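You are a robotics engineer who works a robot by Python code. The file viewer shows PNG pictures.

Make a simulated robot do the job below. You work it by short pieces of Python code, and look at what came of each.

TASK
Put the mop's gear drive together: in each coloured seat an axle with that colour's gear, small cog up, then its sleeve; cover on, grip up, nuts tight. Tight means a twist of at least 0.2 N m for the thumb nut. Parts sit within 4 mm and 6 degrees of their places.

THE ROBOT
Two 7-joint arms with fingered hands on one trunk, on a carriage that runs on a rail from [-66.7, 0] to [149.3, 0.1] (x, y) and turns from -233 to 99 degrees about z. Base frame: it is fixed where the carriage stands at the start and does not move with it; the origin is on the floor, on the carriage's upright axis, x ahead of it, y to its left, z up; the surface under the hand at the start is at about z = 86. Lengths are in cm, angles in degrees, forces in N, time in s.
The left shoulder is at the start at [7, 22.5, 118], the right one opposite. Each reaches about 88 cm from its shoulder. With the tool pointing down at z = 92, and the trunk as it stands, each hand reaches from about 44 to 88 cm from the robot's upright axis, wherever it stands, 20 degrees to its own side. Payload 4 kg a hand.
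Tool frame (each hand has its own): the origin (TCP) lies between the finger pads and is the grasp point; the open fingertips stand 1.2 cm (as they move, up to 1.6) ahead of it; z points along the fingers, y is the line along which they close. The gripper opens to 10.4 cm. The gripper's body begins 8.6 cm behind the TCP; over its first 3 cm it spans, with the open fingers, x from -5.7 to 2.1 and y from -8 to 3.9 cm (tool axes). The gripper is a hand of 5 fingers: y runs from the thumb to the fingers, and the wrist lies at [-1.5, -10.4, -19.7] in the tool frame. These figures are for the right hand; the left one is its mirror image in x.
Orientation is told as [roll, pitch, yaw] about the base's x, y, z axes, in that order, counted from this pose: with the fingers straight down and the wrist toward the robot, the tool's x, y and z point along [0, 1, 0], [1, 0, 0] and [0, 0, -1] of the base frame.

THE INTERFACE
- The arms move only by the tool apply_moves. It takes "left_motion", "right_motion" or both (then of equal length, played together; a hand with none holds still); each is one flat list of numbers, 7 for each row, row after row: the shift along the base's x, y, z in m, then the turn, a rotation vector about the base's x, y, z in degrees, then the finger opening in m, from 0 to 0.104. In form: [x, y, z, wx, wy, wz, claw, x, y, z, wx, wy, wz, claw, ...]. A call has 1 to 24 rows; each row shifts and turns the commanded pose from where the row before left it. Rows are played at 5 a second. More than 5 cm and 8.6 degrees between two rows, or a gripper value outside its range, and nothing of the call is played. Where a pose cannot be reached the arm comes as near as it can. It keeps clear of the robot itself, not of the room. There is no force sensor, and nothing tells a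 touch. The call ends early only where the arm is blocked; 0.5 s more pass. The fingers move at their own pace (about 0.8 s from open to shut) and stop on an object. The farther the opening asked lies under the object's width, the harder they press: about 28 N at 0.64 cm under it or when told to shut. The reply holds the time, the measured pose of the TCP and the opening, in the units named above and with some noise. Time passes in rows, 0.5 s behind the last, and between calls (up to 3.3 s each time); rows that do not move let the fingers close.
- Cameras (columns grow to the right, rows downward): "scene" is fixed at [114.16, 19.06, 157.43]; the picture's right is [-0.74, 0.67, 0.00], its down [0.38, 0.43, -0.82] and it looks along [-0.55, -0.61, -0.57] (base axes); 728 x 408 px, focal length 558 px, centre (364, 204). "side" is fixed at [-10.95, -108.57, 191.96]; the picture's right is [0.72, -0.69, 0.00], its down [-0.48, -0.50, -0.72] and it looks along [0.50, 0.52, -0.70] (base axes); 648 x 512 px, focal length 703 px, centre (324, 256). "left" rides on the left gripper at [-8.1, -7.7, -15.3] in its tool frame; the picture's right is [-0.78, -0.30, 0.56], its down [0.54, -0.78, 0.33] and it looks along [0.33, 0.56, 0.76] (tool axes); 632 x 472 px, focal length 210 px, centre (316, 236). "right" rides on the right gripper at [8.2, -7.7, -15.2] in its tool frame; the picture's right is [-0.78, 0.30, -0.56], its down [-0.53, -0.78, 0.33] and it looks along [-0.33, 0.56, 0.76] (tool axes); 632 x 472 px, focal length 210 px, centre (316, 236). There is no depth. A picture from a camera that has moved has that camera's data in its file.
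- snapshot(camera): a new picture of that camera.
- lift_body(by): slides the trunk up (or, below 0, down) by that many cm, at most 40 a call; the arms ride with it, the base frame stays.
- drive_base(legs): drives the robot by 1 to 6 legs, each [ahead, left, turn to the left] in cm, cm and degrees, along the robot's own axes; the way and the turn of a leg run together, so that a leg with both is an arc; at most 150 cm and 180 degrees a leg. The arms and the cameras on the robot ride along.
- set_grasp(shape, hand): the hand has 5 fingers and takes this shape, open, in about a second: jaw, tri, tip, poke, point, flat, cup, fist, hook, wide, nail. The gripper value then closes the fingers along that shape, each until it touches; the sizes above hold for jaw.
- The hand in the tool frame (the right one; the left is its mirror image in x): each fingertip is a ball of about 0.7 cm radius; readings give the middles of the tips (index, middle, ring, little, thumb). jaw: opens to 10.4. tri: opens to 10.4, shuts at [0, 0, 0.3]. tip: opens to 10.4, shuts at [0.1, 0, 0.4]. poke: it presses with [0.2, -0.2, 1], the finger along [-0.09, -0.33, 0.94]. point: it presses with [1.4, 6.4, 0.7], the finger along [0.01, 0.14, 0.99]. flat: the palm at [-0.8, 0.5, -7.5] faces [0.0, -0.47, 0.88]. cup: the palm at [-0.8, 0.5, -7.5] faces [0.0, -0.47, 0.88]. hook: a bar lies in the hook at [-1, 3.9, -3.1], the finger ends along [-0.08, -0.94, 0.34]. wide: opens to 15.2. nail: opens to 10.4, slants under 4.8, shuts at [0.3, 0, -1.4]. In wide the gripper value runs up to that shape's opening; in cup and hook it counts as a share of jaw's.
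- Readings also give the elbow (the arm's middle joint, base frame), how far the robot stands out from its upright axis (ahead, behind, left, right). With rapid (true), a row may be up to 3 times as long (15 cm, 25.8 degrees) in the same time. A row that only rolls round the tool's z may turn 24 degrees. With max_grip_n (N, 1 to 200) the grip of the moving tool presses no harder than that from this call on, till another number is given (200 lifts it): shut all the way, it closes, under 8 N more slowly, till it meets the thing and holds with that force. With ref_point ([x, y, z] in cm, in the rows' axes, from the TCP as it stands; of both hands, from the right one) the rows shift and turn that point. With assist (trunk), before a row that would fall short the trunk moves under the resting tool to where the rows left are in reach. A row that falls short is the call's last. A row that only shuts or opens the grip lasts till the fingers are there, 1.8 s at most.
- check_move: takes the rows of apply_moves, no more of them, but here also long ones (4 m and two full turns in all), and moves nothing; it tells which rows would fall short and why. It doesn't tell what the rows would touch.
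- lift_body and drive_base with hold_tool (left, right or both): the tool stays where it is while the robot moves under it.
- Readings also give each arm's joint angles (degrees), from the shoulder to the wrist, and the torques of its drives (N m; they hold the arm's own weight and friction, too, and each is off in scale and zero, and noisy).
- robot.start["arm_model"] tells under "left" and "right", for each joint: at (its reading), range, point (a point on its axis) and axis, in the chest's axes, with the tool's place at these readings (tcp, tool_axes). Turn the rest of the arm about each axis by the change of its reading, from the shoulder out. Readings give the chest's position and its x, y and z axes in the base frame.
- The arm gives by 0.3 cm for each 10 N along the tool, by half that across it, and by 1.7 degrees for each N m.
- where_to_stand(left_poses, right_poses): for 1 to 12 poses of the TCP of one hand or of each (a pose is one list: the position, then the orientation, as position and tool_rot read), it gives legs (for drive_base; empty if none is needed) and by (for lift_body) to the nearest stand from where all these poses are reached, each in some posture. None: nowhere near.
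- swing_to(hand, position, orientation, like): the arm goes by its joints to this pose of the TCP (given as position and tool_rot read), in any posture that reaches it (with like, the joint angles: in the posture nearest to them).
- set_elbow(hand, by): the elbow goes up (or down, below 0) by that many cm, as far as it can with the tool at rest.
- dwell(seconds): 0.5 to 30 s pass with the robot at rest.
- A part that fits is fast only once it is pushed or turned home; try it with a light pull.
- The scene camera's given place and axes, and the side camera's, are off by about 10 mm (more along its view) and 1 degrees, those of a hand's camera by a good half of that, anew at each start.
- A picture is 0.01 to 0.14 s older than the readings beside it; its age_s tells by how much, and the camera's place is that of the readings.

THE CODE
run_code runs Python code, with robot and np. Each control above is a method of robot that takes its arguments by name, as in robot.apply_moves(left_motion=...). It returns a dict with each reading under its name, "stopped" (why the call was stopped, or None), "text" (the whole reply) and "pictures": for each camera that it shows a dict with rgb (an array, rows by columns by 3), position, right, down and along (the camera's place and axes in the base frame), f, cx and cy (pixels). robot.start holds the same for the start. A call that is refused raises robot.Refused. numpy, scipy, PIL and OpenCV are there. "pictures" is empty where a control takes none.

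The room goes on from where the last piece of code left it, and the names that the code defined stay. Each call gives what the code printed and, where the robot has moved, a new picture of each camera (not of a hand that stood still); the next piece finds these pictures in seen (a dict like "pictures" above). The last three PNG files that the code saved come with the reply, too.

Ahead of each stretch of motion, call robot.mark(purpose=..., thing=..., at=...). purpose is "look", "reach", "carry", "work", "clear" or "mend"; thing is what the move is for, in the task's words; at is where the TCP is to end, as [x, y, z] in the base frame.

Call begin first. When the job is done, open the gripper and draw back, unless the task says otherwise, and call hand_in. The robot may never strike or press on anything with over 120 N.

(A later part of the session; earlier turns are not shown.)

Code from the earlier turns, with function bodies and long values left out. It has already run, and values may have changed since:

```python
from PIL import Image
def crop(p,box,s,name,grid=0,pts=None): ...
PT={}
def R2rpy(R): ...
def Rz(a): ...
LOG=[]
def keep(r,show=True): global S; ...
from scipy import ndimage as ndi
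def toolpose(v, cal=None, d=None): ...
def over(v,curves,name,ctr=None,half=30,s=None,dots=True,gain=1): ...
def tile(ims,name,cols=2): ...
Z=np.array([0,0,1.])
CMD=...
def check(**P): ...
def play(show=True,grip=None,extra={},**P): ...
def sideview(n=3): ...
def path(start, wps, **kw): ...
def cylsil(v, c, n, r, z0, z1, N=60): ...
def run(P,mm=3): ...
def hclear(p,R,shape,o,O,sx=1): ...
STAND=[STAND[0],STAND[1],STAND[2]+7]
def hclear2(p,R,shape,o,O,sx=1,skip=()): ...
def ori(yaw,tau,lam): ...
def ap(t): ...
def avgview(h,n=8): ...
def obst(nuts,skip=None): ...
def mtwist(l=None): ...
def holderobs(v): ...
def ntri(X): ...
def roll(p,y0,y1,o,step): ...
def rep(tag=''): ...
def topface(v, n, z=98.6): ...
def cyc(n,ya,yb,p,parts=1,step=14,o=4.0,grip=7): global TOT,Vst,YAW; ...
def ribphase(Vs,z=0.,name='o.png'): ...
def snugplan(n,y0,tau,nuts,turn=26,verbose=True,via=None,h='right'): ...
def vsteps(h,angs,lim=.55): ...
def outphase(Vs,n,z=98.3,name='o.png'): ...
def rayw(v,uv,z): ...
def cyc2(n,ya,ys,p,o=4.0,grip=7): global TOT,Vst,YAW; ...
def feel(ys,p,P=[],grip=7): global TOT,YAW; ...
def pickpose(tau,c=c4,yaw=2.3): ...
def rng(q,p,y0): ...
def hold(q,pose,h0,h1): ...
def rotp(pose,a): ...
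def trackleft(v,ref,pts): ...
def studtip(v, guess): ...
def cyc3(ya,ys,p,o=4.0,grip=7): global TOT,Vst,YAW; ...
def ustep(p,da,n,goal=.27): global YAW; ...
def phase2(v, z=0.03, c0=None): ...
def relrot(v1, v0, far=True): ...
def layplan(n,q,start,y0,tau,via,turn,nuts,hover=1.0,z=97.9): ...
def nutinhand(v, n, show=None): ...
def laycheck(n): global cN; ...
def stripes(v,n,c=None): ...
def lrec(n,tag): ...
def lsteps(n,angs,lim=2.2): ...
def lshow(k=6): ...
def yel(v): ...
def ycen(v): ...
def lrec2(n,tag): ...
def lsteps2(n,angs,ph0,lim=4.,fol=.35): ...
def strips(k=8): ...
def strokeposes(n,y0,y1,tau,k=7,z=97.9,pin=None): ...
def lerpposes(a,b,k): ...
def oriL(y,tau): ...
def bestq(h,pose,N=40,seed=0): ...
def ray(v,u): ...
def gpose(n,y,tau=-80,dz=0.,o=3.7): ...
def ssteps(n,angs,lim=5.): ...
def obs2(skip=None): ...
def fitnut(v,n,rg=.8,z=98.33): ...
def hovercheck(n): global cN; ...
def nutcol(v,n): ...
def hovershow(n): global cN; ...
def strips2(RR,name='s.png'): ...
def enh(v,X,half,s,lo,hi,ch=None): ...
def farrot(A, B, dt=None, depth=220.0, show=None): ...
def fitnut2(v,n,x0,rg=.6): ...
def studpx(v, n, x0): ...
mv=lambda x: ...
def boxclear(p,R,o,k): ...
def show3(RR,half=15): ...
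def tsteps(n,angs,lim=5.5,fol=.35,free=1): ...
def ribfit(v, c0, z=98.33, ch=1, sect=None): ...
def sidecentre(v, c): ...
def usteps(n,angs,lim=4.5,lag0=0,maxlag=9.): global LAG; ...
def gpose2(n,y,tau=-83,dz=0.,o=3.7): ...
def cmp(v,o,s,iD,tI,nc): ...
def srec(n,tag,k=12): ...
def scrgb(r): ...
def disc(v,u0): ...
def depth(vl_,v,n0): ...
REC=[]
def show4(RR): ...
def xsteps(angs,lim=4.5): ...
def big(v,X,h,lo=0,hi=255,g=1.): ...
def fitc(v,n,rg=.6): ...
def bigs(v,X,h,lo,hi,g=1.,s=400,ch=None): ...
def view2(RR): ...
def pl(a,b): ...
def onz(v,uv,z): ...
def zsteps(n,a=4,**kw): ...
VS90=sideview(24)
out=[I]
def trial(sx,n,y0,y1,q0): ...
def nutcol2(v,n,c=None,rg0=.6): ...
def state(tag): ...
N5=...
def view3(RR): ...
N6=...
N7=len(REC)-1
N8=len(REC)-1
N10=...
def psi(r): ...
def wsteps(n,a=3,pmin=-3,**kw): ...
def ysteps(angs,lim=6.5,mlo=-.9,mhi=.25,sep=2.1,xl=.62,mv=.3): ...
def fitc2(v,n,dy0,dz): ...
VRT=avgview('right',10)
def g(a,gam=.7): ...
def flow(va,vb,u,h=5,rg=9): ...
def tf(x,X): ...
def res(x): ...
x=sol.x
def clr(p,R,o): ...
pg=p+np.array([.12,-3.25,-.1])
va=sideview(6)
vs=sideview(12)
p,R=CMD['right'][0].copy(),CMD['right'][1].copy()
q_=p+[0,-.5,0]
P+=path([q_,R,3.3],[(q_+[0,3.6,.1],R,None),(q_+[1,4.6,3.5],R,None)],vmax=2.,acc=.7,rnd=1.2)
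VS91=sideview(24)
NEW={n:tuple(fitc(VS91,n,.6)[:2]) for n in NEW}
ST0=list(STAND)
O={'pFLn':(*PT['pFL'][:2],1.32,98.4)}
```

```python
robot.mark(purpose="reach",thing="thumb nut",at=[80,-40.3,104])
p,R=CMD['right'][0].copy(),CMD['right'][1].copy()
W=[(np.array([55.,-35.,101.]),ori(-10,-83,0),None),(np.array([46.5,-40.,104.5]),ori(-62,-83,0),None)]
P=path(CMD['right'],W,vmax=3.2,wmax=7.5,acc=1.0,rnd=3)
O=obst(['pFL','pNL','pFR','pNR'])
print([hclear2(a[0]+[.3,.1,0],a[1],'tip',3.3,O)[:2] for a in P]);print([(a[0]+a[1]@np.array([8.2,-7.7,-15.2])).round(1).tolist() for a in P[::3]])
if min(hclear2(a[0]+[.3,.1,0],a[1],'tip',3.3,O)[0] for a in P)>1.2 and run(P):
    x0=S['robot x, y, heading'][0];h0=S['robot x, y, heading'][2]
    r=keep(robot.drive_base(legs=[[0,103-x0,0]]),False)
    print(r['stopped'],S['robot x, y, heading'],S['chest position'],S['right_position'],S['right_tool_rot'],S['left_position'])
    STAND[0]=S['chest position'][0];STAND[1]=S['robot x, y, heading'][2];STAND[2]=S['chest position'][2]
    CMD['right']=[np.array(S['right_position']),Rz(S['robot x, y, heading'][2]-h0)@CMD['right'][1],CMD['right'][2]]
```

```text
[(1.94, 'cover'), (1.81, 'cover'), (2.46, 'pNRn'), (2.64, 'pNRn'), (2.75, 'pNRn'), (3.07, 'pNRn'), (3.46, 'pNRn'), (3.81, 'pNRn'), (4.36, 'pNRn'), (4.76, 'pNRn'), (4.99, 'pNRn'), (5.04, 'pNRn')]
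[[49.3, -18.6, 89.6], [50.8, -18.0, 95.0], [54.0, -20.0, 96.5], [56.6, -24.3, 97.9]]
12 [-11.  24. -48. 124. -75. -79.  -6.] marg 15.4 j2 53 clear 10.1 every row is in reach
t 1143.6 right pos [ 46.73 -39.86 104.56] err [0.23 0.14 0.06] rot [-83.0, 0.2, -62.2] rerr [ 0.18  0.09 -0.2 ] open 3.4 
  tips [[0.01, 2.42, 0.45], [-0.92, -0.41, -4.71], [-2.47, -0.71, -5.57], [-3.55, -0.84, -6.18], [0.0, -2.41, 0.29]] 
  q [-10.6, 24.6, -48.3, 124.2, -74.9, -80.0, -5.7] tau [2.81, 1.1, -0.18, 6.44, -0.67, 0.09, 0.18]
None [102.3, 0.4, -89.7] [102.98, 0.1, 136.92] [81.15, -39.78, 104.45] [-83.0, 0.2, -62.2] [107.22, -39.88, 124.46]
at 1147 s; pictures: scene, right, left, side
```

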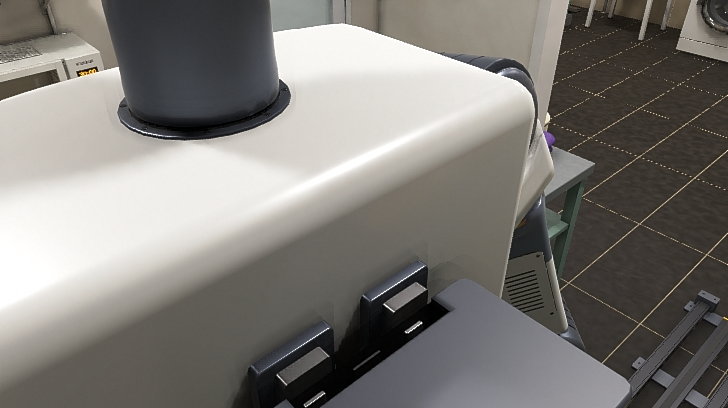

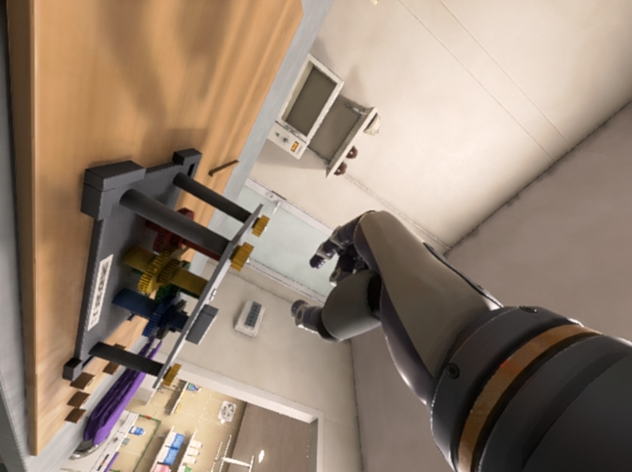

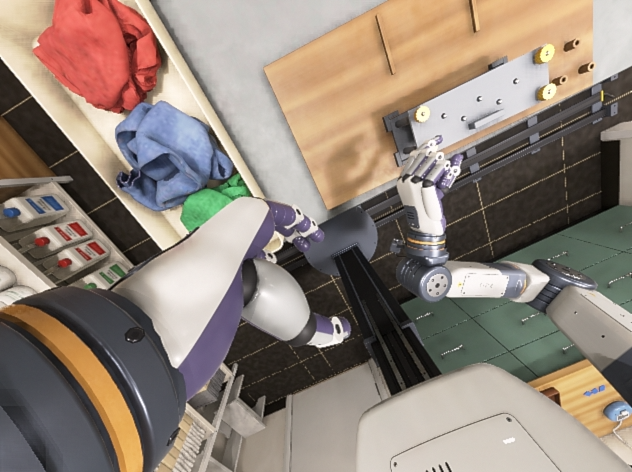

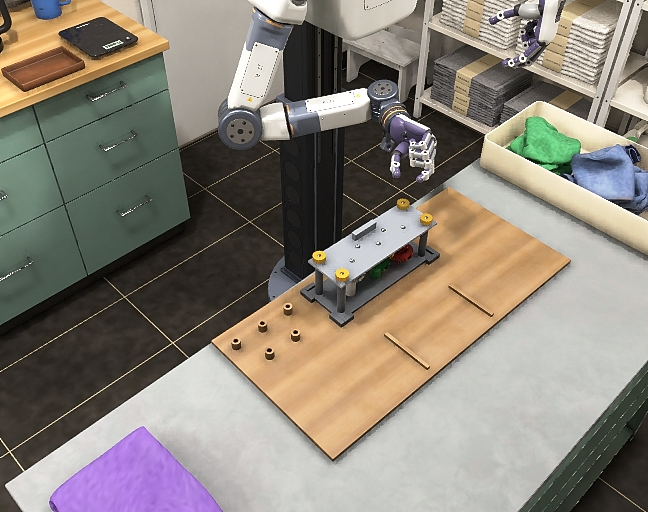

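```python
robot.mark(purpose="reach",thing="thumb nut",at=[79.95,-40.2,99.6])
NUT='pNL';REFN='pFR';SREF2=fitc(VS91,REFN,.48)[:2];X2=np.array([*PT[NUT][:2],98.0])
R4=CMD['right'][1].copy();zh=R4[:,2]*[1,1,0];zh/=np.linalg.norm(zh)
pa=np.array([*PT[NUT][:2],99.6])-.15*zh
P=path(CMD['right'],[(pa+[0,0,1.5],R4,None),(pa,R4,None)],vmax=1.8,acc=.6,rnd=1)
if run(P):
    state('above');r=REC[-1]
    c=r['v']['tp']+r['v']['tR']@r['top'];X,U,near=cylsil(r['v'],c,Z,1.25,0,-1.2,N=40)
    tile([over(r['v'],[X],None,half=30,s=8,gain=1.6),bigs(r['vs'],X2,20,0,255,s=480)],'o.png',cols=2);strips2([REC[N5-1],REC[N5],r]);print(psi(r))
```

```text
6 [-11.  26. -48. 116. -76. -78.   4.] marg 20.3 j2 26 clear 11.6 every row is in reach
t 1148.0 right pos [ 80.01 -40.33  99.61] err [ 0.07 -0.08  0.01] rot [-83.2, 0.2, -62.2] rerr [ 0.08  0.27 -0.1 ] open 3.4 
  tips [[0.01, 2.42, 0.45], [-0.92, -0.41, -4.71], [-2.47, -0.71, -5.57], [-3.55, -0.84, -6.18], [0.0, -2.41, 0.29]] 
  q [-11.3, 25.8, -47.6, 115.9, -76.2, -77.3, 3.7] tau [4.29, 1.61, 0.42, 6.49, -0.62, 0.04, 0.12]
above yaw -62 rib 17.5 (0.010) err [ 0.07 -0.08  0.01] [[0.01, 2.42, 0.45], [0.0, -2.41, 0.29]] side [ 0.3  0.1 -0.1] M -0.04
    nut top [ 1.33 -0.23  0.37] by readings [ 1.23 -0.09  0.26] drive moved [0. 0.]
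0.4013774503757048
at 1148 s; pictures: scene, right, side, o.png, s.png
```

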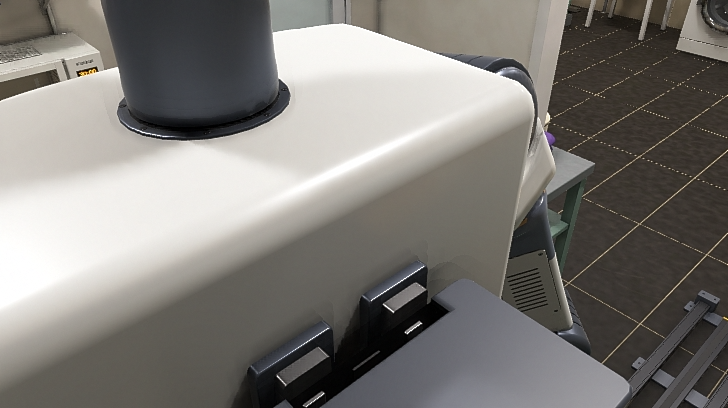

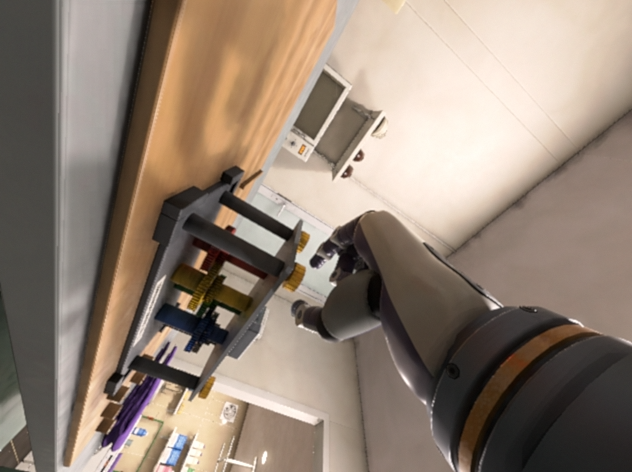

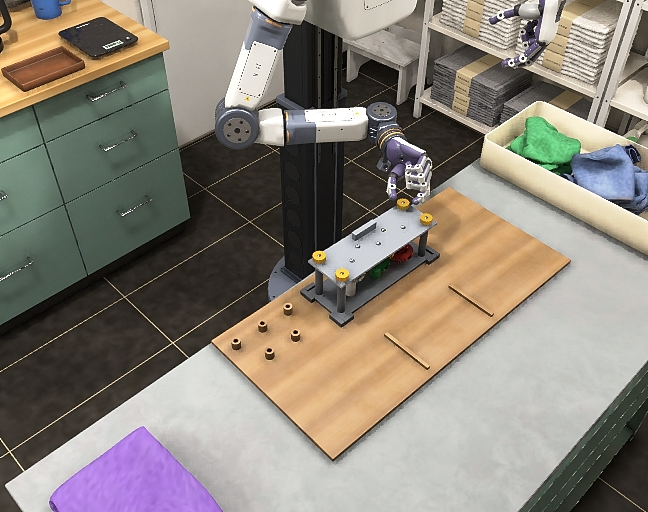

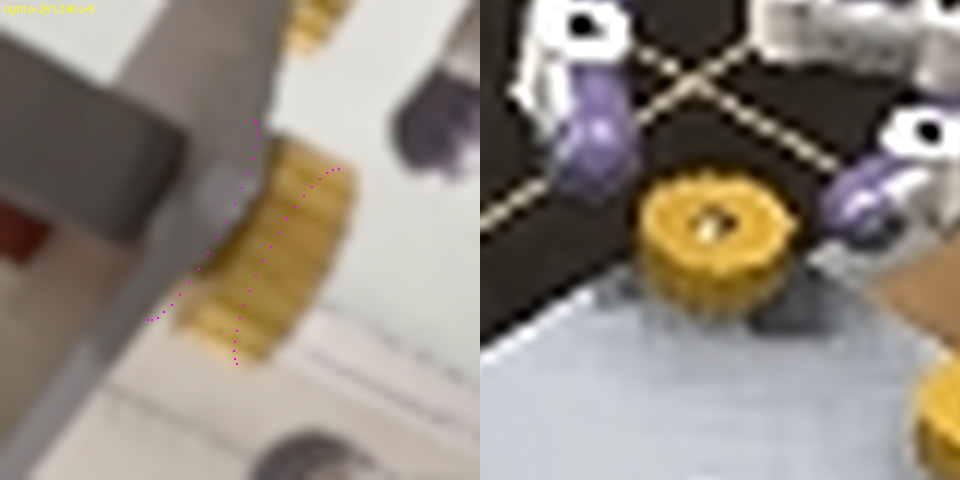

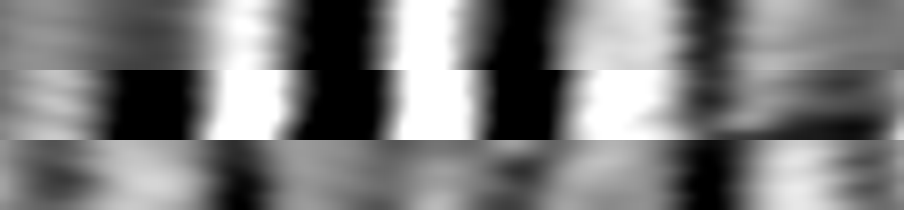

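```python
c4=tf(x,np.array([[79.85,-40.28,98.33]]))[0];print(c4)
old=PT['pNL'].copy();PT['pNL']=np.array([c4[0],c4[1],98.5])
v=VRT;best=None
y_=np.clip((yel(v)-.25)/.35,0,1)
cc=nutcol(v,'pNL');PT['pNL']=old
ph,am,I,_=stripes(v,'pNL',cc);print('VRT',cc.round(2),round(ph,1),round(am,3))
X,U,near=cylsil(v,cc,Z,1.25,0,-1.2,N=40);over(v,[X],'o.png',half=30,s=8,gain=1.6)
for k in (N6,N7,N8,N10,len(REC)-1):
    r=REC[k];cs=fitc(r['vs'],'pNL',.3);print(k,round(r['yaw']),'hand',round(r['ph'],1),'side',np.round(stripes(r['vs'],'pNL',cs)[:2],3))
cs=fitc(VS91,'pNL',.3);print('VS91',np.round(stripes(VS91,'pNL',cs)[:2],3))
r=REC[-1];v=avgview('right',30);v['tp'],v['tR']=toolpose(v);c=nutcol(v,'pNL');I2=stripes(v,'pNL',c)[2]
def strips3(Is,name='s.png'):
    ims=[]
    for I in Is:
        g_=I[...,:2].mean(2)[2:].mean(0);g_=g_/ndi.gaussian_filter1d(g_,5,mode='nearest')-1;g_=g_/ndi.gaussian_filter1d(np.abs(g_),12,mode='nearest')
        ims.append(Image.fromarray(np.clip(128+g_*45,0,255).astype(np.uint8)[None].repeat(4,0)).convert('RGB').resize((113*8,60),Image.BICUBIC))
    tile(ims,name,cols=1)
strips3([out[1],out[2],out[3],out[5],REC[N5]['I'],I2,I])
```

```text
[ 80.06 -39.49  98.46]
VRT [ 79.9  -39.58  98.3 ] 19.1 0.06
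58 -7 hand 7.8 side [6.83 0.02]
64 8 hand 19.9 side [2.32 0.02]
66 25 hand 21.5 side [4.77 0.01]
72 7 hand 16.6 side [15.73  0.02]
75 -62 hand 17.5 side [5.56 0.01]
VS91 [5.82 0.01]
at 1148 s; pictures: o.png, s.png
```

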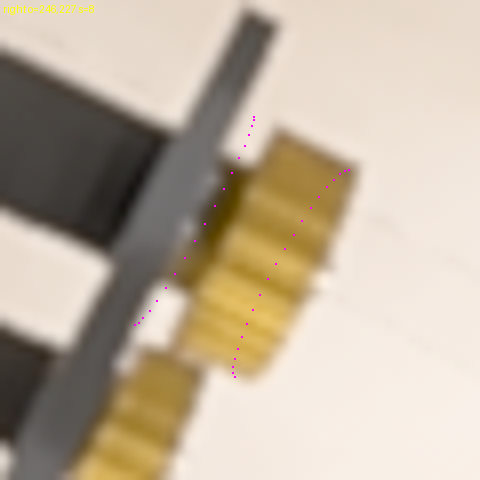

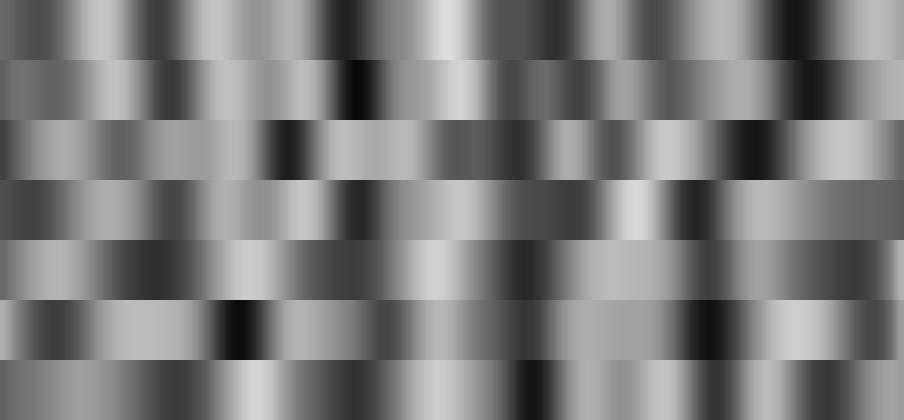

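```python
state('above')
view3(REC[-2:])
Image.fromarray(REC[-1]['v']['rgb'].astype(np.uint8)).save('r.png')
print([(i,round(r['yaw']),round(r['ph'],1),r['top'].round(2).tolist(),round(r['M'],2)) for i,r in enumerate(REC)][-40:])
```

```text
above yaw -62 rib 17.5 (0.010) err [ 0.07 -0.08  0.01] [[0.01, 2.42, 0.45], [0.0, -2.41, 0.29]] side [ 0.3  0.1 -0.1] M -0.04
    nut top [ 1.33 -0.23  0.37] by readings [ 1.23 -0.09  0.26] drive moved [0. 0.]
[(37, -97, np.float64(22.2), [-0.31, -0.0, -0.84], np.float64(-1.03)), (38, -85, np.float64(21.7), [-0.5, 0.02, 0.09], np.float64(-0.0)), (39, -85, np.float64(20.8), [-0.4, 0.02, 0.37], np.float64(0.33)), (40, -88, np.float64(20.6), [-0.48, -0.11, 0.47], np.float64(0.93)), (41, -91, np.float64(2.6), [-0.44, -0.14, 0.4], np.float64(0.89)), (42, -94, np.float64(5.7), [-0.43, -0.05, 0.46], np.float64(0.78)), (43, -98, np.float64(12.1), [-0.49, -0.17, 0.29], np.float64(0.47)), (44, -102, np.float64(14.1), [-0.48, -0.26, 0.24], np.float64(0.64)), (45, -106, np.float64(21.5), [-0.43, 0.0, 1.11], np.float64(2.0)), (46, -12, np.float64(16.3), [1.33, -0.44, 0.46], np.float64(0.02)), (47, -18, np.float64(20.4), [-0.36, -0.23, -0.15], np.float64(-0.04)), (48, -20, np.float64(22.3), [-0.43, -0.03, 0.38], np.float64(0.4)), (49, -24, np.float64(3.2), [-0.43, -0.11, 0.31], np.float64(0.54)), (50, -28, np.float64(5.3), [-0.42, 0.01, 0.2], np.float64(0.4)), (51, -32, np.float64(8.2), [-0.42, -0.0, 0.19], np.float64(0.17)), (52, -36, np.float64(13.0), [-0.43, -0.02, 0.28], np.float64(0.42)), (53, -40, np.float64(16.5), [-0.41, -0.05, 0.26], np.float64(0.48)), (54, -44, np.float64(0.9), [-0.46, 0.01, 0.49], np.float64(0.77)), (55, -48, np.float64(5.2), [-0.42, -0.01, 0.42], np.float64(0.68)), (56, -48, np.float64(1.8), [-0.42, 0.19, 0.13], np.float64(-0.06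)), (57, 4, np.float64(3.7), [1.34, -0.07, 0.38], np.float64(-0.03)), (58, -7, np.float64(7.8), [-0.46, -0.14, 0.11], np.float64(0.02)), (59, -7, np.float64(7.2), [-0.4, 0.04, 0.1], np.float64(-0.31)), (60, -11, np.float64(0.6), [-0.38, 0.01, 0.06], np.float64(-0.17)), (61, -15, np.float64(2.4), [-0.45, -0.11, 0.04], np.float64(0.04)), (62, -19, np.float64(3.0), [-0.51, -0.03, 0.0], np.float64(-0.17)), (63, -23, np.float64(13.2), [-0.3, 0.19, -0.52], np.float64(-0.99)), (64, 8, np.float64(19.9), [-0.4, 0.15, 0.03], np.float64(0.06)), (65, 2, np.float64(0.3), [-0.39, -0.03, -0.1], np.float64(-0.21)), (66, 25, np.float64(21.5), [-0.5, -0.05, 0.17], np.float64(0.05)), (67, 25, np.float64(20.5), [-0.48, -0.1, -0.07], np.float64(-0.1)), (68, 21, np.float64(0.2), [-0.43, 0.09, -0.3], np.float64(-0.42)), (69, 17, np.float64(1.1), [-0.28, -0.06, -0.56], np.float64(-0.17)), (70, 14, np.float64(8.9), [-0.11, 0.05, -0.73], np.float64(-0.47)), (71, 14, np.float64(12.7), [1.16, -0.08, 0.32], np.float64(0.05)), (72, 7, np.float64(16.6), [-0.56, -0.08, 0.29], np.float64(-0.04)), (73, 7, np.float64(1.1), [-0.48, 0.1, -0.16], np.float64(-0.34)), (74, 3, np.float64(15.2), [-0.38, 0.48, -0.7], np.float64(-0.49)), (75, -62, np.float64(17.5), [1.33, -0.23, 0.37], np.float64(-0.04)), (76, -62, np.float64(17.5), [1.33, -0.23, 0.37], np.float64(-0.04))]
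at 1148 s; pictures: o.png, s.png, r.png
```

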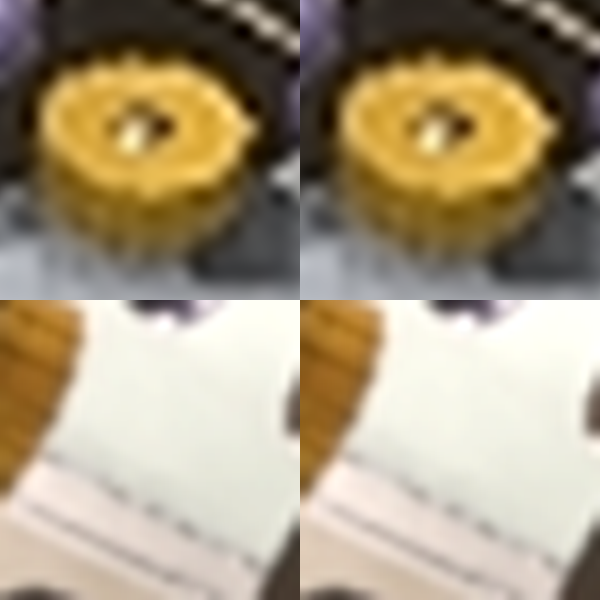

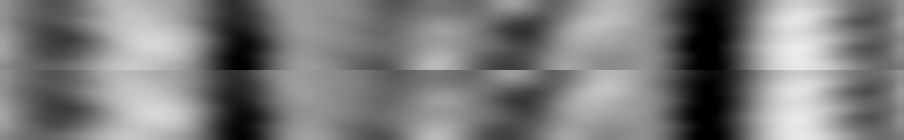

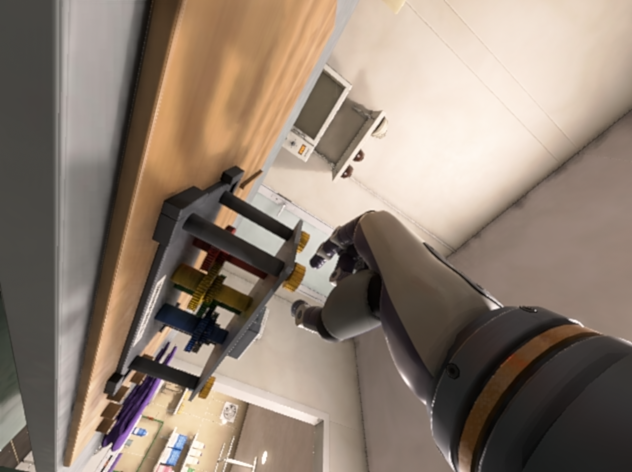

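```python
r=REC[-1];p,R,_=CMD['right']
c=p+R@r['top'];Rn=ori(-69,-83,0);TOP=np.array([-0.47,-0.05,0.15]);pg=c-Rn@TOP
print(c,pg)
P=path(CMD['right'],[(pg+[0,0,1.0],Rn,None),(pg,Rn,None)],vmax=1.0,wmax=5)
print(len(P),check(right=P))
robot.mark(purpose='reach',thing='thumb nut',at=[float(x) for x in pg])
play(right=P,show=False);state('low');print('psi',psi(REC[-1]));view3(REC[-2:])
strips3([REC[i]['I'] for i in (38,47,58,72,-1)])
```

```text
[ 79.66 -40.14  98.24] [ 79.87 -40.11  97.79]
3 every row is in reach
right fingertips at the last pose, as now bent (base frame): [[80.4, -42.6, 97.7], [84.1, -38.2, 99.3], [84.6, -37.7, 101.0], [85.0, -37.4, 102.1], [78.8, -38.0, 97.8]]
low yaw -69 rib 18.6 (0.019) err [ 0.07 -0.18 -0.01] [[0.01, 2.42, 0.45], [0.0, -2.41, 0.29]] side [ 0.5 -0.  -0. ] M -0.01
    nut top [-0.57 -0.03  0.1 ] by readings [-0.61  0.09  0.03] drive moved [ 0.   -0.02]
psi -5.427962197167737
at 1149 s; pictures: scene, right, side, o.png, s.png
```

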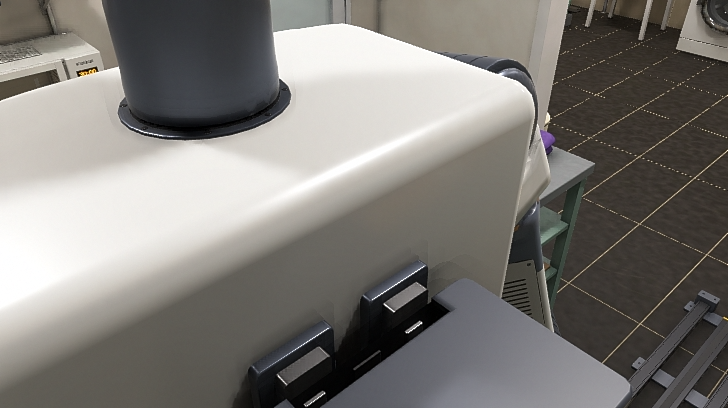

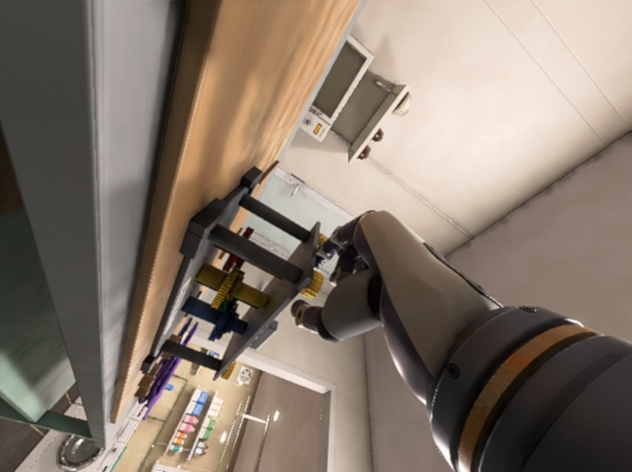

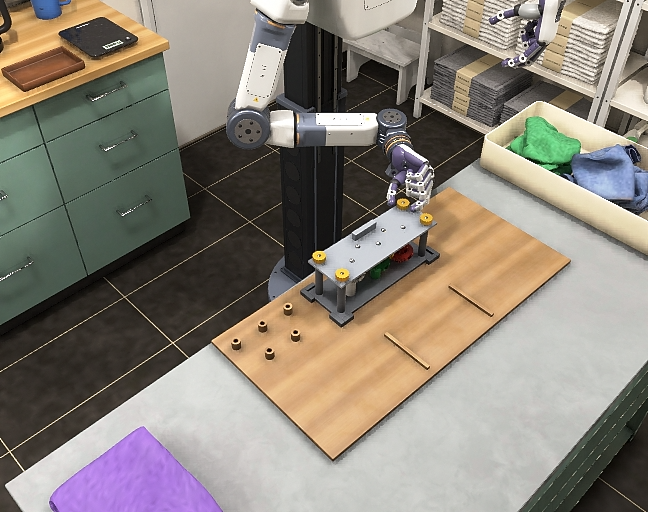

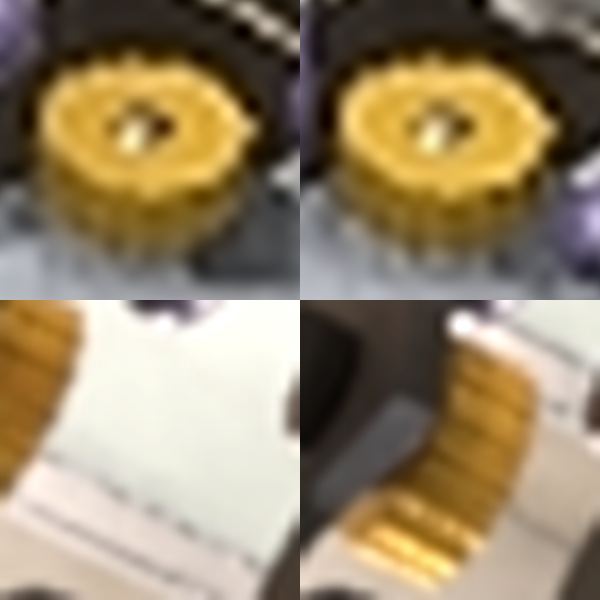

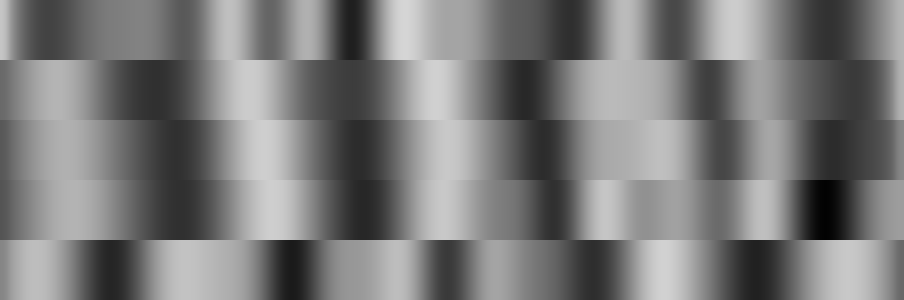

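```python
r=REC[-1];p,R,_=CMD['right']
c=p+R@r['top'];Rn=ori(-60,-83,0);TOP=np.array([-0.47,-0.05,0.15]);pg=c-Rn@TOP
print(c,pg,pg-p)
P=path(CMD['right'],[(pg,Rn,None)],vmax=1.0,wmax=5)
print(len(P),check(right=P)[:30])
robot.mark(purpose='reach',thing='thumb nut',at=[float(x) for x in pg])
play(right=P,show=False);state('low');print('psi',psi(REC[-1]));view3(REC[-2:])
strips3([REC[i]['I'] for i in (38,47,58,72,-2,-1)])
```

```text
[ 79.7  -40.14  98.34] [ 79.9  -40.08  97.89] [0.04 0.03 0.11]
2 every row is in reach
right fi
low yaw -60 rib 20.4 (0.044) err [-0.03 -0.15  0.03] [[0.01, 2.42, 0.45], [0.0, -2.41, 0.29]] side [ 0.5 -0.4  0.2] M 0.10
    nut top [-0.4  -0.09  0.21] by readings [-0.58  0.02  0.06] drive moved [0. 0.]
psi 5.446669048031687
at 1150 s; pictures: scene, right, side, o.png, s.png
```

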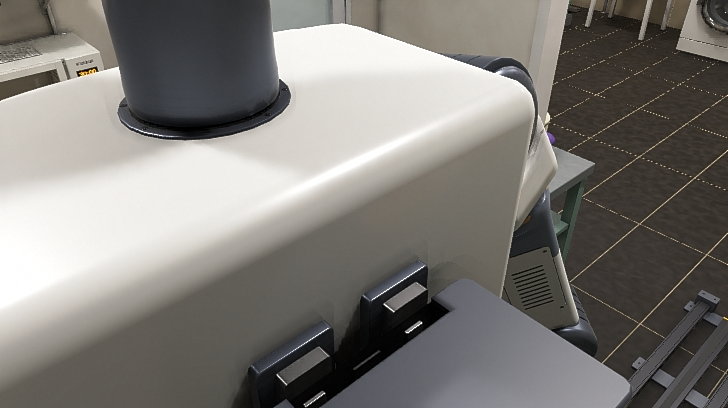

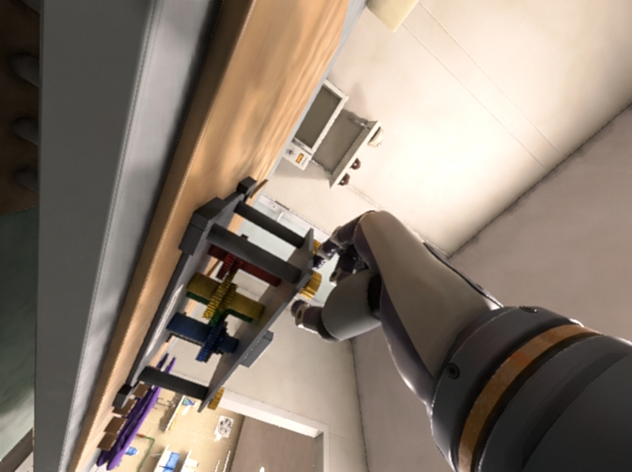

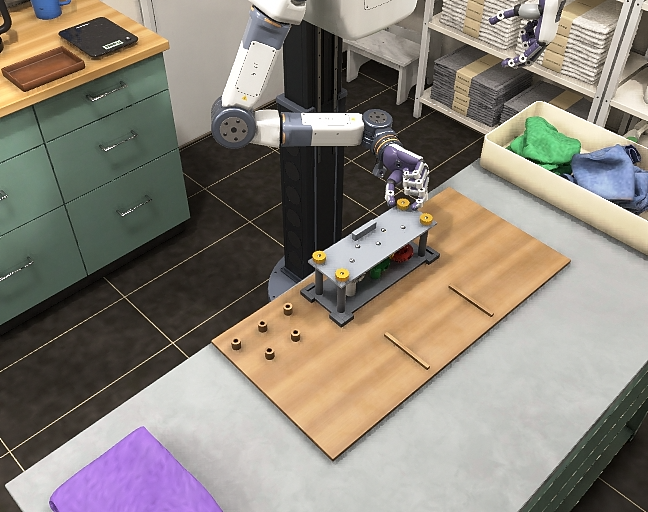

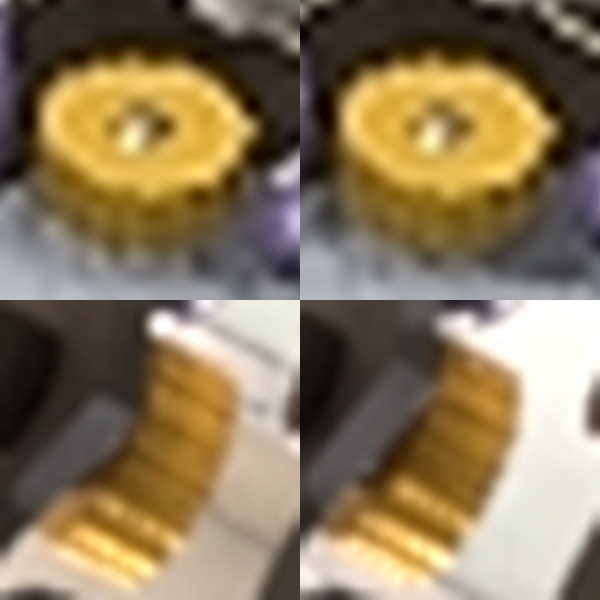

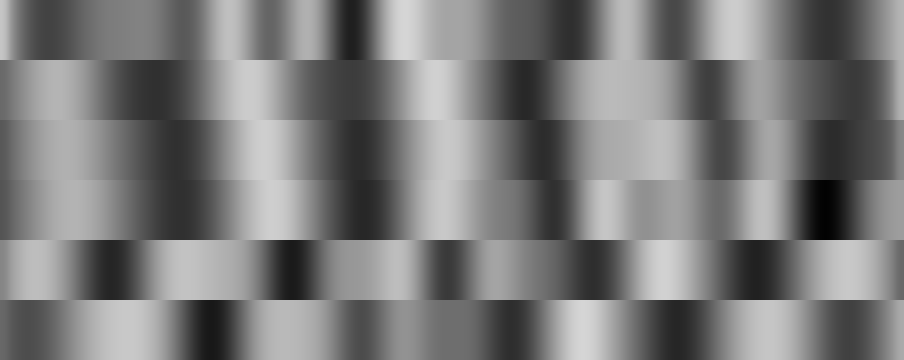

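```python
p,R,_=CMD['right']
robot.mark(purpose='work',thing='thumb nut',at=[float(x) for x in p])
Rn=ori(-62,-83,0);c=p+R@np.array([0,0,.15]);pn=c-Rn@np.array([0,0,.15])
play(right=[(pn,Rn,0.)]*2,grip=6,show=False);state('6N');print('psi',psi(REC[-1]),'open',S['right_opening']);view3(REC[-2:])
```

```text
6N yaw -62 rib 12.5 (0.034) err [ 0.1  -0.   -0.06] [[0.02, 1.91, 0.32], [-0.02, -1.94, 0.33]] side [ 0.1 -0.2  0.1] M 0.05
    nut top [-0.36  0.09  0.15] by readings [-0.51  0.04  0.09] drive moved [ 0.   -0.02]
psi -4.4639751977627995 open 2.1
at 1153 s; pictures: scene, right, side, o.png, s.png
```

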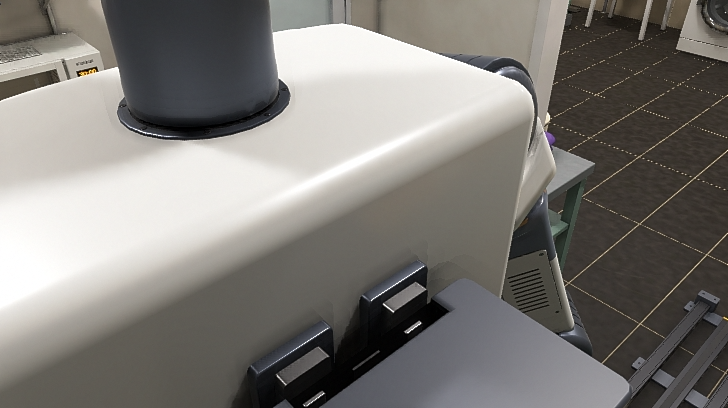

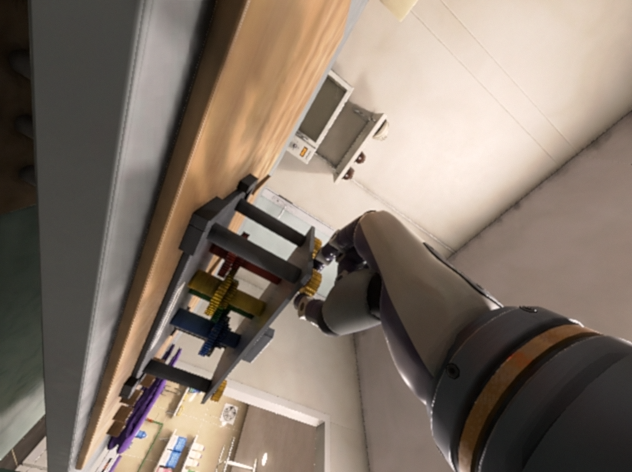

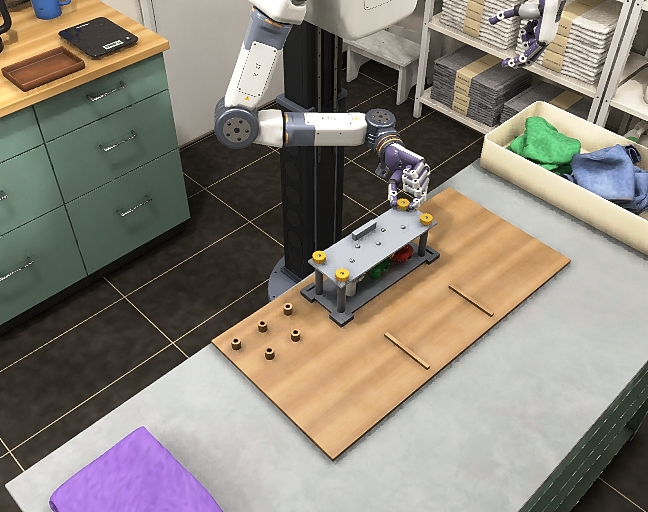

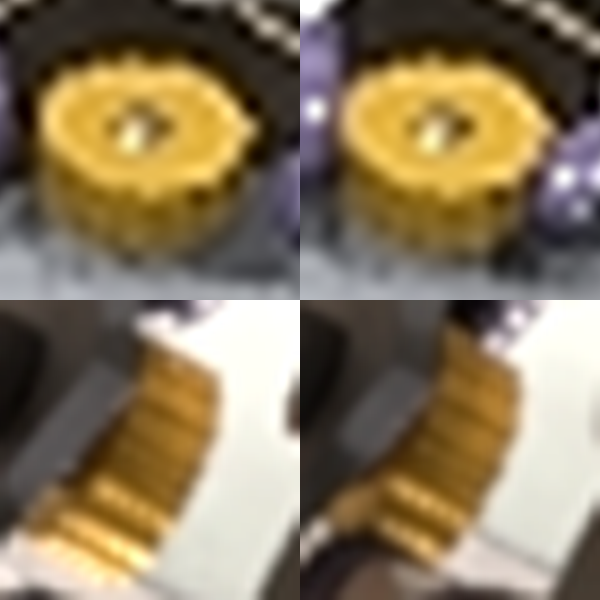

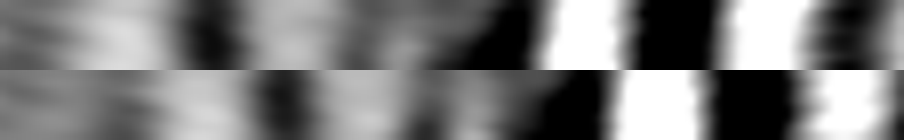

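```python
print(LOG[-1].keys())
for l in LOG[-130:]:
    T=np.array(l['right_fingertips'])[[0,4]]
    txt=l.get('text','')
    import re
    m=re.findall(r'[^.\n]*grip[^.\n]*',txt)
    print(l['time_s'],'yaw %.0f'%R2rpy(l['cmd']['right'][1])[2] if 'cmd' in l else '', 'cmd',l['cmd']['right'][2] if 'cmd' in l else '', 'open',l['right_opening'],'sep %.2f'%(T[0,1]-T[1,1]),'M %.2f'%mtwist(l), np.round(l['right_position'],1).tolist())
print(LOG[-1]['text'])
```

```text
55 [57.5, -45.9, 97.8]
991.8 yaw 86 cmd 0.0 open 1.52 sep 2.32 M -0.59 [57.4, -46.0, 98.0]
993.2 yaw 86 cmd 3.6 open 3.88 sep 5.17 M -0.00 [57.1, -46.0, 98.0]
995.2 yaw 80 cmd 3.6 open 3.88 sep 5.17 M -0.05 [50.0, -46.1, 110.9]
1000.0  cmd  open 3.88 sep 5.17 M 0.02 [29.7, -46.7, 112.4]
1003.2  cmd  open 3.88 sep 5.17 M -0.07 [79.9, -46.7, 112.4]
1004.6  cmd  open 3.88 sep 5.17 M -0.06 [80.2, -46.8, 112.4]
1007.4 yaw -81 cmd 3.7 open 3.88 sep 5.17 M -0.08 [80.3, -47.2, 99.9]
1008.7 yaw -81 cmd 3.4 open 3.34 sep 4.92 M -0.10 [80.2, -46.8, 97.7]
1009.6 yaw -81 cmd 0.0 open 2.1 sep 3.71 M 0.14 [80.5, -47.0, 97.8]
1011.0 yaw -81 cmd 3.1 open 3.02 sep 4.64 M -0.05 [80.3, -46.9, 97.9]
1012.5 yaw -81 cmd 0.0 open 1.63 sep 3.07 M -0.34 [80.2, -46.9, 97.9]
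1013.1 yaw -81 cmd 0.0 open 1.76 sep 3.09 M -0.49 [80.1, -47.0, 97.8]
1014.0 yaw -85 cmd 0.0 open 1.77 sep 2.96 M -0.37 [80.1, -47.0, 97.8]
1014.7 yaw -89 cmd 0.0 open 1.72 sep 2.96 M -0.36 [80.1, -47.0, 97.8]
1015.5 yaw -93 cmd 0.0 open 1.71 sep 2.96 M -0.30 [80.1, -47.0, 97.8]
1016.0 yaw -93 cmd 0 open 1.57 sep 2.93 M -0.48 [80.1, -46.8, 97.9]
1016.9 yaw -97 cmd 0.0 open 1.48 sep 2.29 M -1.25 [79.8, -46.8, 97.8]
1018.8 yaw -97 cmd 3.4 open 3.51 sep 4.89 M -0.03 [80.3, -46.9, 97.8]
1020.9 yaw -85 cmd 6.0 open 5.89 sep 7.53 M -0.01 [81.3, -48.8, 111.0]
1023.4 yaw -81 cmd 3.4 open 3.29 sep 4.94 M -0.01 [80.4, -47.0, 97.9]
1025.2 yaw -81 cmd 0 open 1.88 sep 3.27 M 0.09 [80.4, -47.1, 97.7]
1025.7 yaw -81 cmd 0 open 1.78 sep 3.23 M -0.07 [80.3, -47.1, 97.8]
1026.6 yaw -81 cmd 0 open 1.28 sep 2.11 M -0.54 [80.0, -46.9, 97.8]
1027.7 yaw -85 cmd 0.0 open 0.6 sep 1.71 M -0.78 [79.5, -47.0, 98.1]
1029.0 yaw -85 cmd 3.2 open 3.56 sep 4.60 M 0.00 [80.5, -47.0, 97.9]
1031.1 yaw -85 cmd 0 open 1.85 sep 2.68 M -0.02 [80.5, -46.9, 97.8]
1032.1 yaw -85 cmd 0 open 1.49 sep 2.60 M -0.16 [80.4, -46.8, 97.9]
1033.4 yaw -89 cmd 0.0 open 1.5 sep 2.68 M -0.22 [80.5, -46.8, 97.9]
1034.8 yaw -93 cmd 0.0 open 1.1 sep 1.76 M -1.17 [79.8, -46.7, 97.9]
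1036.6 yaw -85 cmd 3.2 open 3.41 sep 4.62 M 0.02 [80.7, -46.8, 97.7]
1037.9 yaw -85 cmd 0 open 1.46 sep 2.49 M 0.03 [80.3, -46.9, 97.8]
1038.8 yaw -89 cmd 0.0 open 1.37 sep 2.46 M -0.60 [80.3, -46.9, 97.7]
1039.7 yaw -93 cmd 0.0 open 1.39 sep 2.46 M -0.40 [80.3, -46.9, 97.7]
1040.9 yaw -97 cmd 0.0 open 1.39 sep 2.67 M -0.17 [80.6, -46.8, 98.0]
1042.0 yaw -101 cmd 0.0 open 1.36 sep 2.53 M -0.18 [80.7, -46.8, 98.0]
1042.6 yaw -105 cmd 0.0 open 1.35 sep 2.71 M -0.09 [80.6, -46.8, 98.0]
1043.5 yaw -109 cmd 0.0 open 1.36 sep 2.71 M -0.09 [80.7, -46.8, 98.0]
1044.3 yaw -113 cmd 0.0 open 1.37 sep 2.71 M -0.12 [80.7, -46.8, 98.0]
1045.0 yaw -117 cmd 0.0 open 1.36 sep 2.71 M -0.03 [80.5, -46.9, 98.0]
1045.8 yaw -121 cmd 0.0 open 1.37 sep 2.71 M 0.12 [80.5, -46.8, 98.0]
1047.4 yaw -125 cmd 0.0 open 1.36 sep 2.71 M 0.07 [80.5, -46.9, 98.0]
1048.6 yaw -129 cmd 0.0 open 1.39 sep 2.71 M 0.07 [80.5, -46.6, 98.0]
1051.5 yaw -85 cmd 3.3 open 3.63 sep 4.99 M 0.10 [80.7, -46.8, 97.9]
1053.7 yaw -85 cmd 0 open 1.64 sep 2.48 M -0.12 [80.4, -46.9, 97.8]
1054.5 yaw -89 cmd 0.0 open 1.57 sep 2.62 M -0.11 [80.4, -46.9, 97.8]
1055.2 yaw -93 cmd 0.0 open 1.54 sep 2.62 M 0.08 [80.4, -46.9, 97.8]
1056.1 yaw -97 cmd 0.0 open 1.25 sep 2.07 M -1.03 [79.9, -46.8, 97.9]
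1059.1 yaw -85 cmd 3.3 open 3.29 sep 4.60 M -0.00 [80.5, -46.8, 97.7]
1060.4 yaw -85 cmd 0 open 2.07 sep 2.77 M 0.33 [80.9, -46.8, 98.0]
1061.4 yaw -88 cmd 0.0 open 1.69 sep 2.69 M 0.93 [81.0, -46.9, 97.8]
1062.4 yaw -91 cmd 0 open 1.67 sep 2.91 M 0.89 [81.0, -46.9, 97.8]
1063.1 yaw -94 cmd 0.0 open 1.62 sep 2.86 M 0.78 [81.0, -46.9, 97.8]
1064.9 yaw -98 cmd 0.0 open 1.62 sep 2.79 M 0.47 [80.7, -46.9, 98.0]
1065.6 yaw -102 cmd 0.0 open 1.62 sep 2.79 M 0.64 [80.7, -46.9, 97.9]
1066.5 yaw -106 cmd 0.0 open 1.63 sep 2.35 M 2.00 [81.4, -47.2, 97.9]
1070.5 yaw -106 cmd 3.3 open 3.42 sep 4.74 M 0.00 [80.8, -46.8, 97.8]
1072.9 yaw -75 cmd 3.3 open 3.41 sep 4.74 M -0.08 [83.4, -47.8, 113.1]
1075.2  cmd  open 3.41 sep 4.74 M -0.11 [43.3, -47.9, 113.1]
1078.4 yaw -12 cmd 3.3 open 3.41 sep 4.74 M 0.02 [56.7, -39.5, 99.7]
1079.7 yaw -18 cmd 3.3 open 3.41 sep 4.74 M -0.04 [56.4, -39.6, 97.8]
1081.2 yaw -20 cmd 0 open 2.17 sep 2.76 M 0.40 [56.2, -39.4, 97.9]
1082.2 yaw -24 cmd 0.0 open 1.77 sep 2.88 M 0.54 [56.4, -39.1, 97.9]
1083.2 yaw -28 cmd 0.0 open 1.85 sep 2.68 M 0.40 [56.2, -39.4, 97.8]
1083.9 yaw -32 cmd 0.0 open 1.8 sep 2.68 M 0.17 [56.2, -39.4, 97.8]
1084.8 yaw -36 cmd 0.0 open 1.77 sep 2.68 M 0.42 [56.2, -39.3, 97.8]
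1085.8 yaw -40 cmd 0.0 open 1.77 sep 2.68 M 0.48 [56.2, -39.3, 97.8]
1086.6 yaw -44 cmd 0.0 open 1.85 sep 2.77 M 0.77 [56.2, -39.2, 97.8]
1090.2 yaw -48 cmd 0.0 open 1.9 sep 2.77 M 0.68 [56.4, -39.2, 97.8]
1093.7 yaw -48 cmd 3.3 open 3.23 sep 4.96 M -0.06 [56.3, -39.3, 97.8]
1096.7 yaw 4 cmd 3.3 open 3.23 sep 4.80 M -0.03 [79.7, -40.2, 99.7]
1098.2 yaw -7 cmd 3.3 open 3.22 sep 4.96 M 0.02 [79.8, -40.2, 97.7]
1099.9 yaw -7 cmd 0 open 2.05 sep 3.35 M -0.31 [79.8, -40.4, 97.8]
1100.9 yaw -11 cmd 0.0 open 1.91 sep 2.81 M -0.17 [79.8, -40.2, 97.8]
1101.8 yaw -15 cmd 0.0 open 1.49 sep 2.80 M 0.04 [79.8, -40.4, 97.9]
1103.7 yaw -19 cmd 0.0 open 1.18 sep 2.48 M -0.17 [79.8, -40.4, 97.8]
1104.6 yaw -23 cmd 0.0 open 1.11 sep 2.12 M -0.99 [79.5, -40.8, 98.1]
1107.8 yaw 8 cmd 3.3 open 3.18 sep 4.77 M 0.06 [79.7, -40.2, 97.9]
1109.9 yaw 2 cmd 0 open 1.92 sep 3.07 M -0.21 [79.8, -40.5, 97.9]
1112.2 yaw 25 cmd 3.3 open 3.45 sep 4.82 M 0.05 [79.8, -40.1, 97.8]
1113.7 yaw 25 cmd 0 open 1.19 sep 2.66 M -0.10 [80.0, -40.4, 97.9]
1114.7 yaw 21 cmd 0.0 open 1.2 sep 2.29 M -0.42 [79.9, -40.4, 97.8]
1115.6 yaw 17 cmd 0 open 1.21 sep 2.28 M -0.17 [80.0, -40.8, 98.0]
1116.5 yaw 14 cmd 0.0 open 1.21 sep 1.92 M -0.47 [79.9, -40.9, 97.9]
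1119.3 yaw 14 cmd 3.3 open 3.06 sep 4.82 M 0.05 [79.9, -40.2, 99.5]
1120.6 yaw 7 cmd 3.3 open 3.01 sep 4.76 M -0.04 [79.8, -40.2, 97.7]
1122.2 yaw 7 cmd 0 open 1.14 sep 2.35 M -0.34 [79.8, -40.5, 97.9]
1123.2 yaw 3 cmd 0.0 open 0.89 sep 1.35 M -0.49 [79.9, -40.8, 98.1]
1126.6 yaw 3 cmd 0 open 0.78 sep 0.57 M 0.52 [80.1, -41.5, 98.1]
1129.1 yaw 3 cmd 3.3 open 3.68 sep 5.35 M 0.16 [79.9, -41.6, 97.9]
1130.7 yaw 3 cmd 3.3 open 3.19 sep 4.74 M 0.03 [79.9, -40.6, 101.9]
1133.6 yaw 0 cmd 3.3 open 3.19 sep 4.74 M 0.00 [56.0, -36.2, 91.9]
1136.8 yaw 0 cmd 0 open 0.55 sep 2.07 M -0.14 [56.2, -39.7, 91.7]
1137.8 yaw 0 cmd 0 open 0.47 sep 1.85 M -0.64 [56.2, -39.5, 91.5]
1140.8 yaw 0 cmd 3.3 open 3.4 sep 4.83 M -0.05 [57.2, -34.7, 95.1]
1143.6 yaw -62 cmd 3.3 open 3.4 sep 4.83 M 0.07 [46.7, -39.9, 104.6]
1146.5  cmd  open 3.4 sep 4.83 M -0.03 [81.2, -39.8, 104.4]
1148.0 yaw -62 cmd 3.3 open 3.4 sep 4.83 M -0.04 [80.0, -40.3, 99.6]
1149.2 yaw -69 cmd 3.3 open 3.4 sep 4.83 M -0.01 [79.9, -40.3, 97.8]
1150.0 yaw -60 cmd 3.3 open 3.43 sep 4.83 M 0.10 [79.9, -40.2, 97.9]
1150.9 yaw -62 cmd 0.0 open 2.1 sep 3.85 M 0.05 [80.0, -40.1, 97.8]
time_s: 1150.9
left_position: [107.24, -39.89, 124.5]
left_tool_rot: [-20.3, 53.4, -94.2]
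left_opening: 7.35
left_shape: tri
left_fingertips: [[-0.92, 4.26, 0.43], [0.88, 4.38, 0.45], [2.46, -0.74, -5.55], [3.7, -0.81, -6.23], [-0.03, -4.46, 0.27]]
left_joint angles: [85.8, 33.8, -72.9, 104.2, -70.2, 95.5, -96.4]
left_joint torques: [16.51, -0.79, 8.8, -1.47, 0.46, -0.05, 0.05]
left_elbow: [143.26, -35.6, 135.36]
right_position: [80.01, -40.09, 97.83]
right_tool_rot: [-83.2, 0.2, -61.8]
right_opening: 2.1
right_shape: tip
right_fingertips: [[0.02, 1.91, 0.32], [-0.94, -0.37, -4.78], [-2.47, -0.71, -5.57], [-3.55, -0.84, -6.18], [-0.02, -1.94, 0.33]]
right_joint angles: [-11.8, 25.6, -47.7, 112.9, -77.6, -76.5, 6.8]
right_joint torques: [3.77, 1.52, 0.41, 6.12, -0.66, -0.11, 0.12]
right_elbow: [67.21, -2.01, 106.05]
right joints allow a turn about the tool's z of: [120.0, -120.0]
trunk travel left (down, up): [-86.4, 7.6]
robot x, y, heading: [102.3, 0.4, -89.7]
stands out: [54.2, 22.8, 68.2, 191.9]
chest position: [103.18, 0.01, 136.83]
chest axes: [[0.0058, -1.0, 0.0001], [1.0, 0.0058, 0.0001], [-0.0001, 0.0001, 1.0]]
at 1153 s; pictures: none, as the robot has not moved
```

```python
r=robot.snapshot(camera='right');print({k:r[k] for k in r if k.startswith('right_') or k=='time_s'})
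ims=[]
for i in (38,39,47,48,58,59,66,67,-3,-2,-1):
    v=REC[i]['v']['rgb'][256:316,286:346].astype(float)
    ims.append(Image.fromarray((255*np.clip(v/255*1.2,0,1)**.7).astype(np.uint8)).resize((300,300),Image.LANCZOS))
tile(ims,'o.png',cols=4)
```

```text
{}
at 1156 s; pictures: o.png
```

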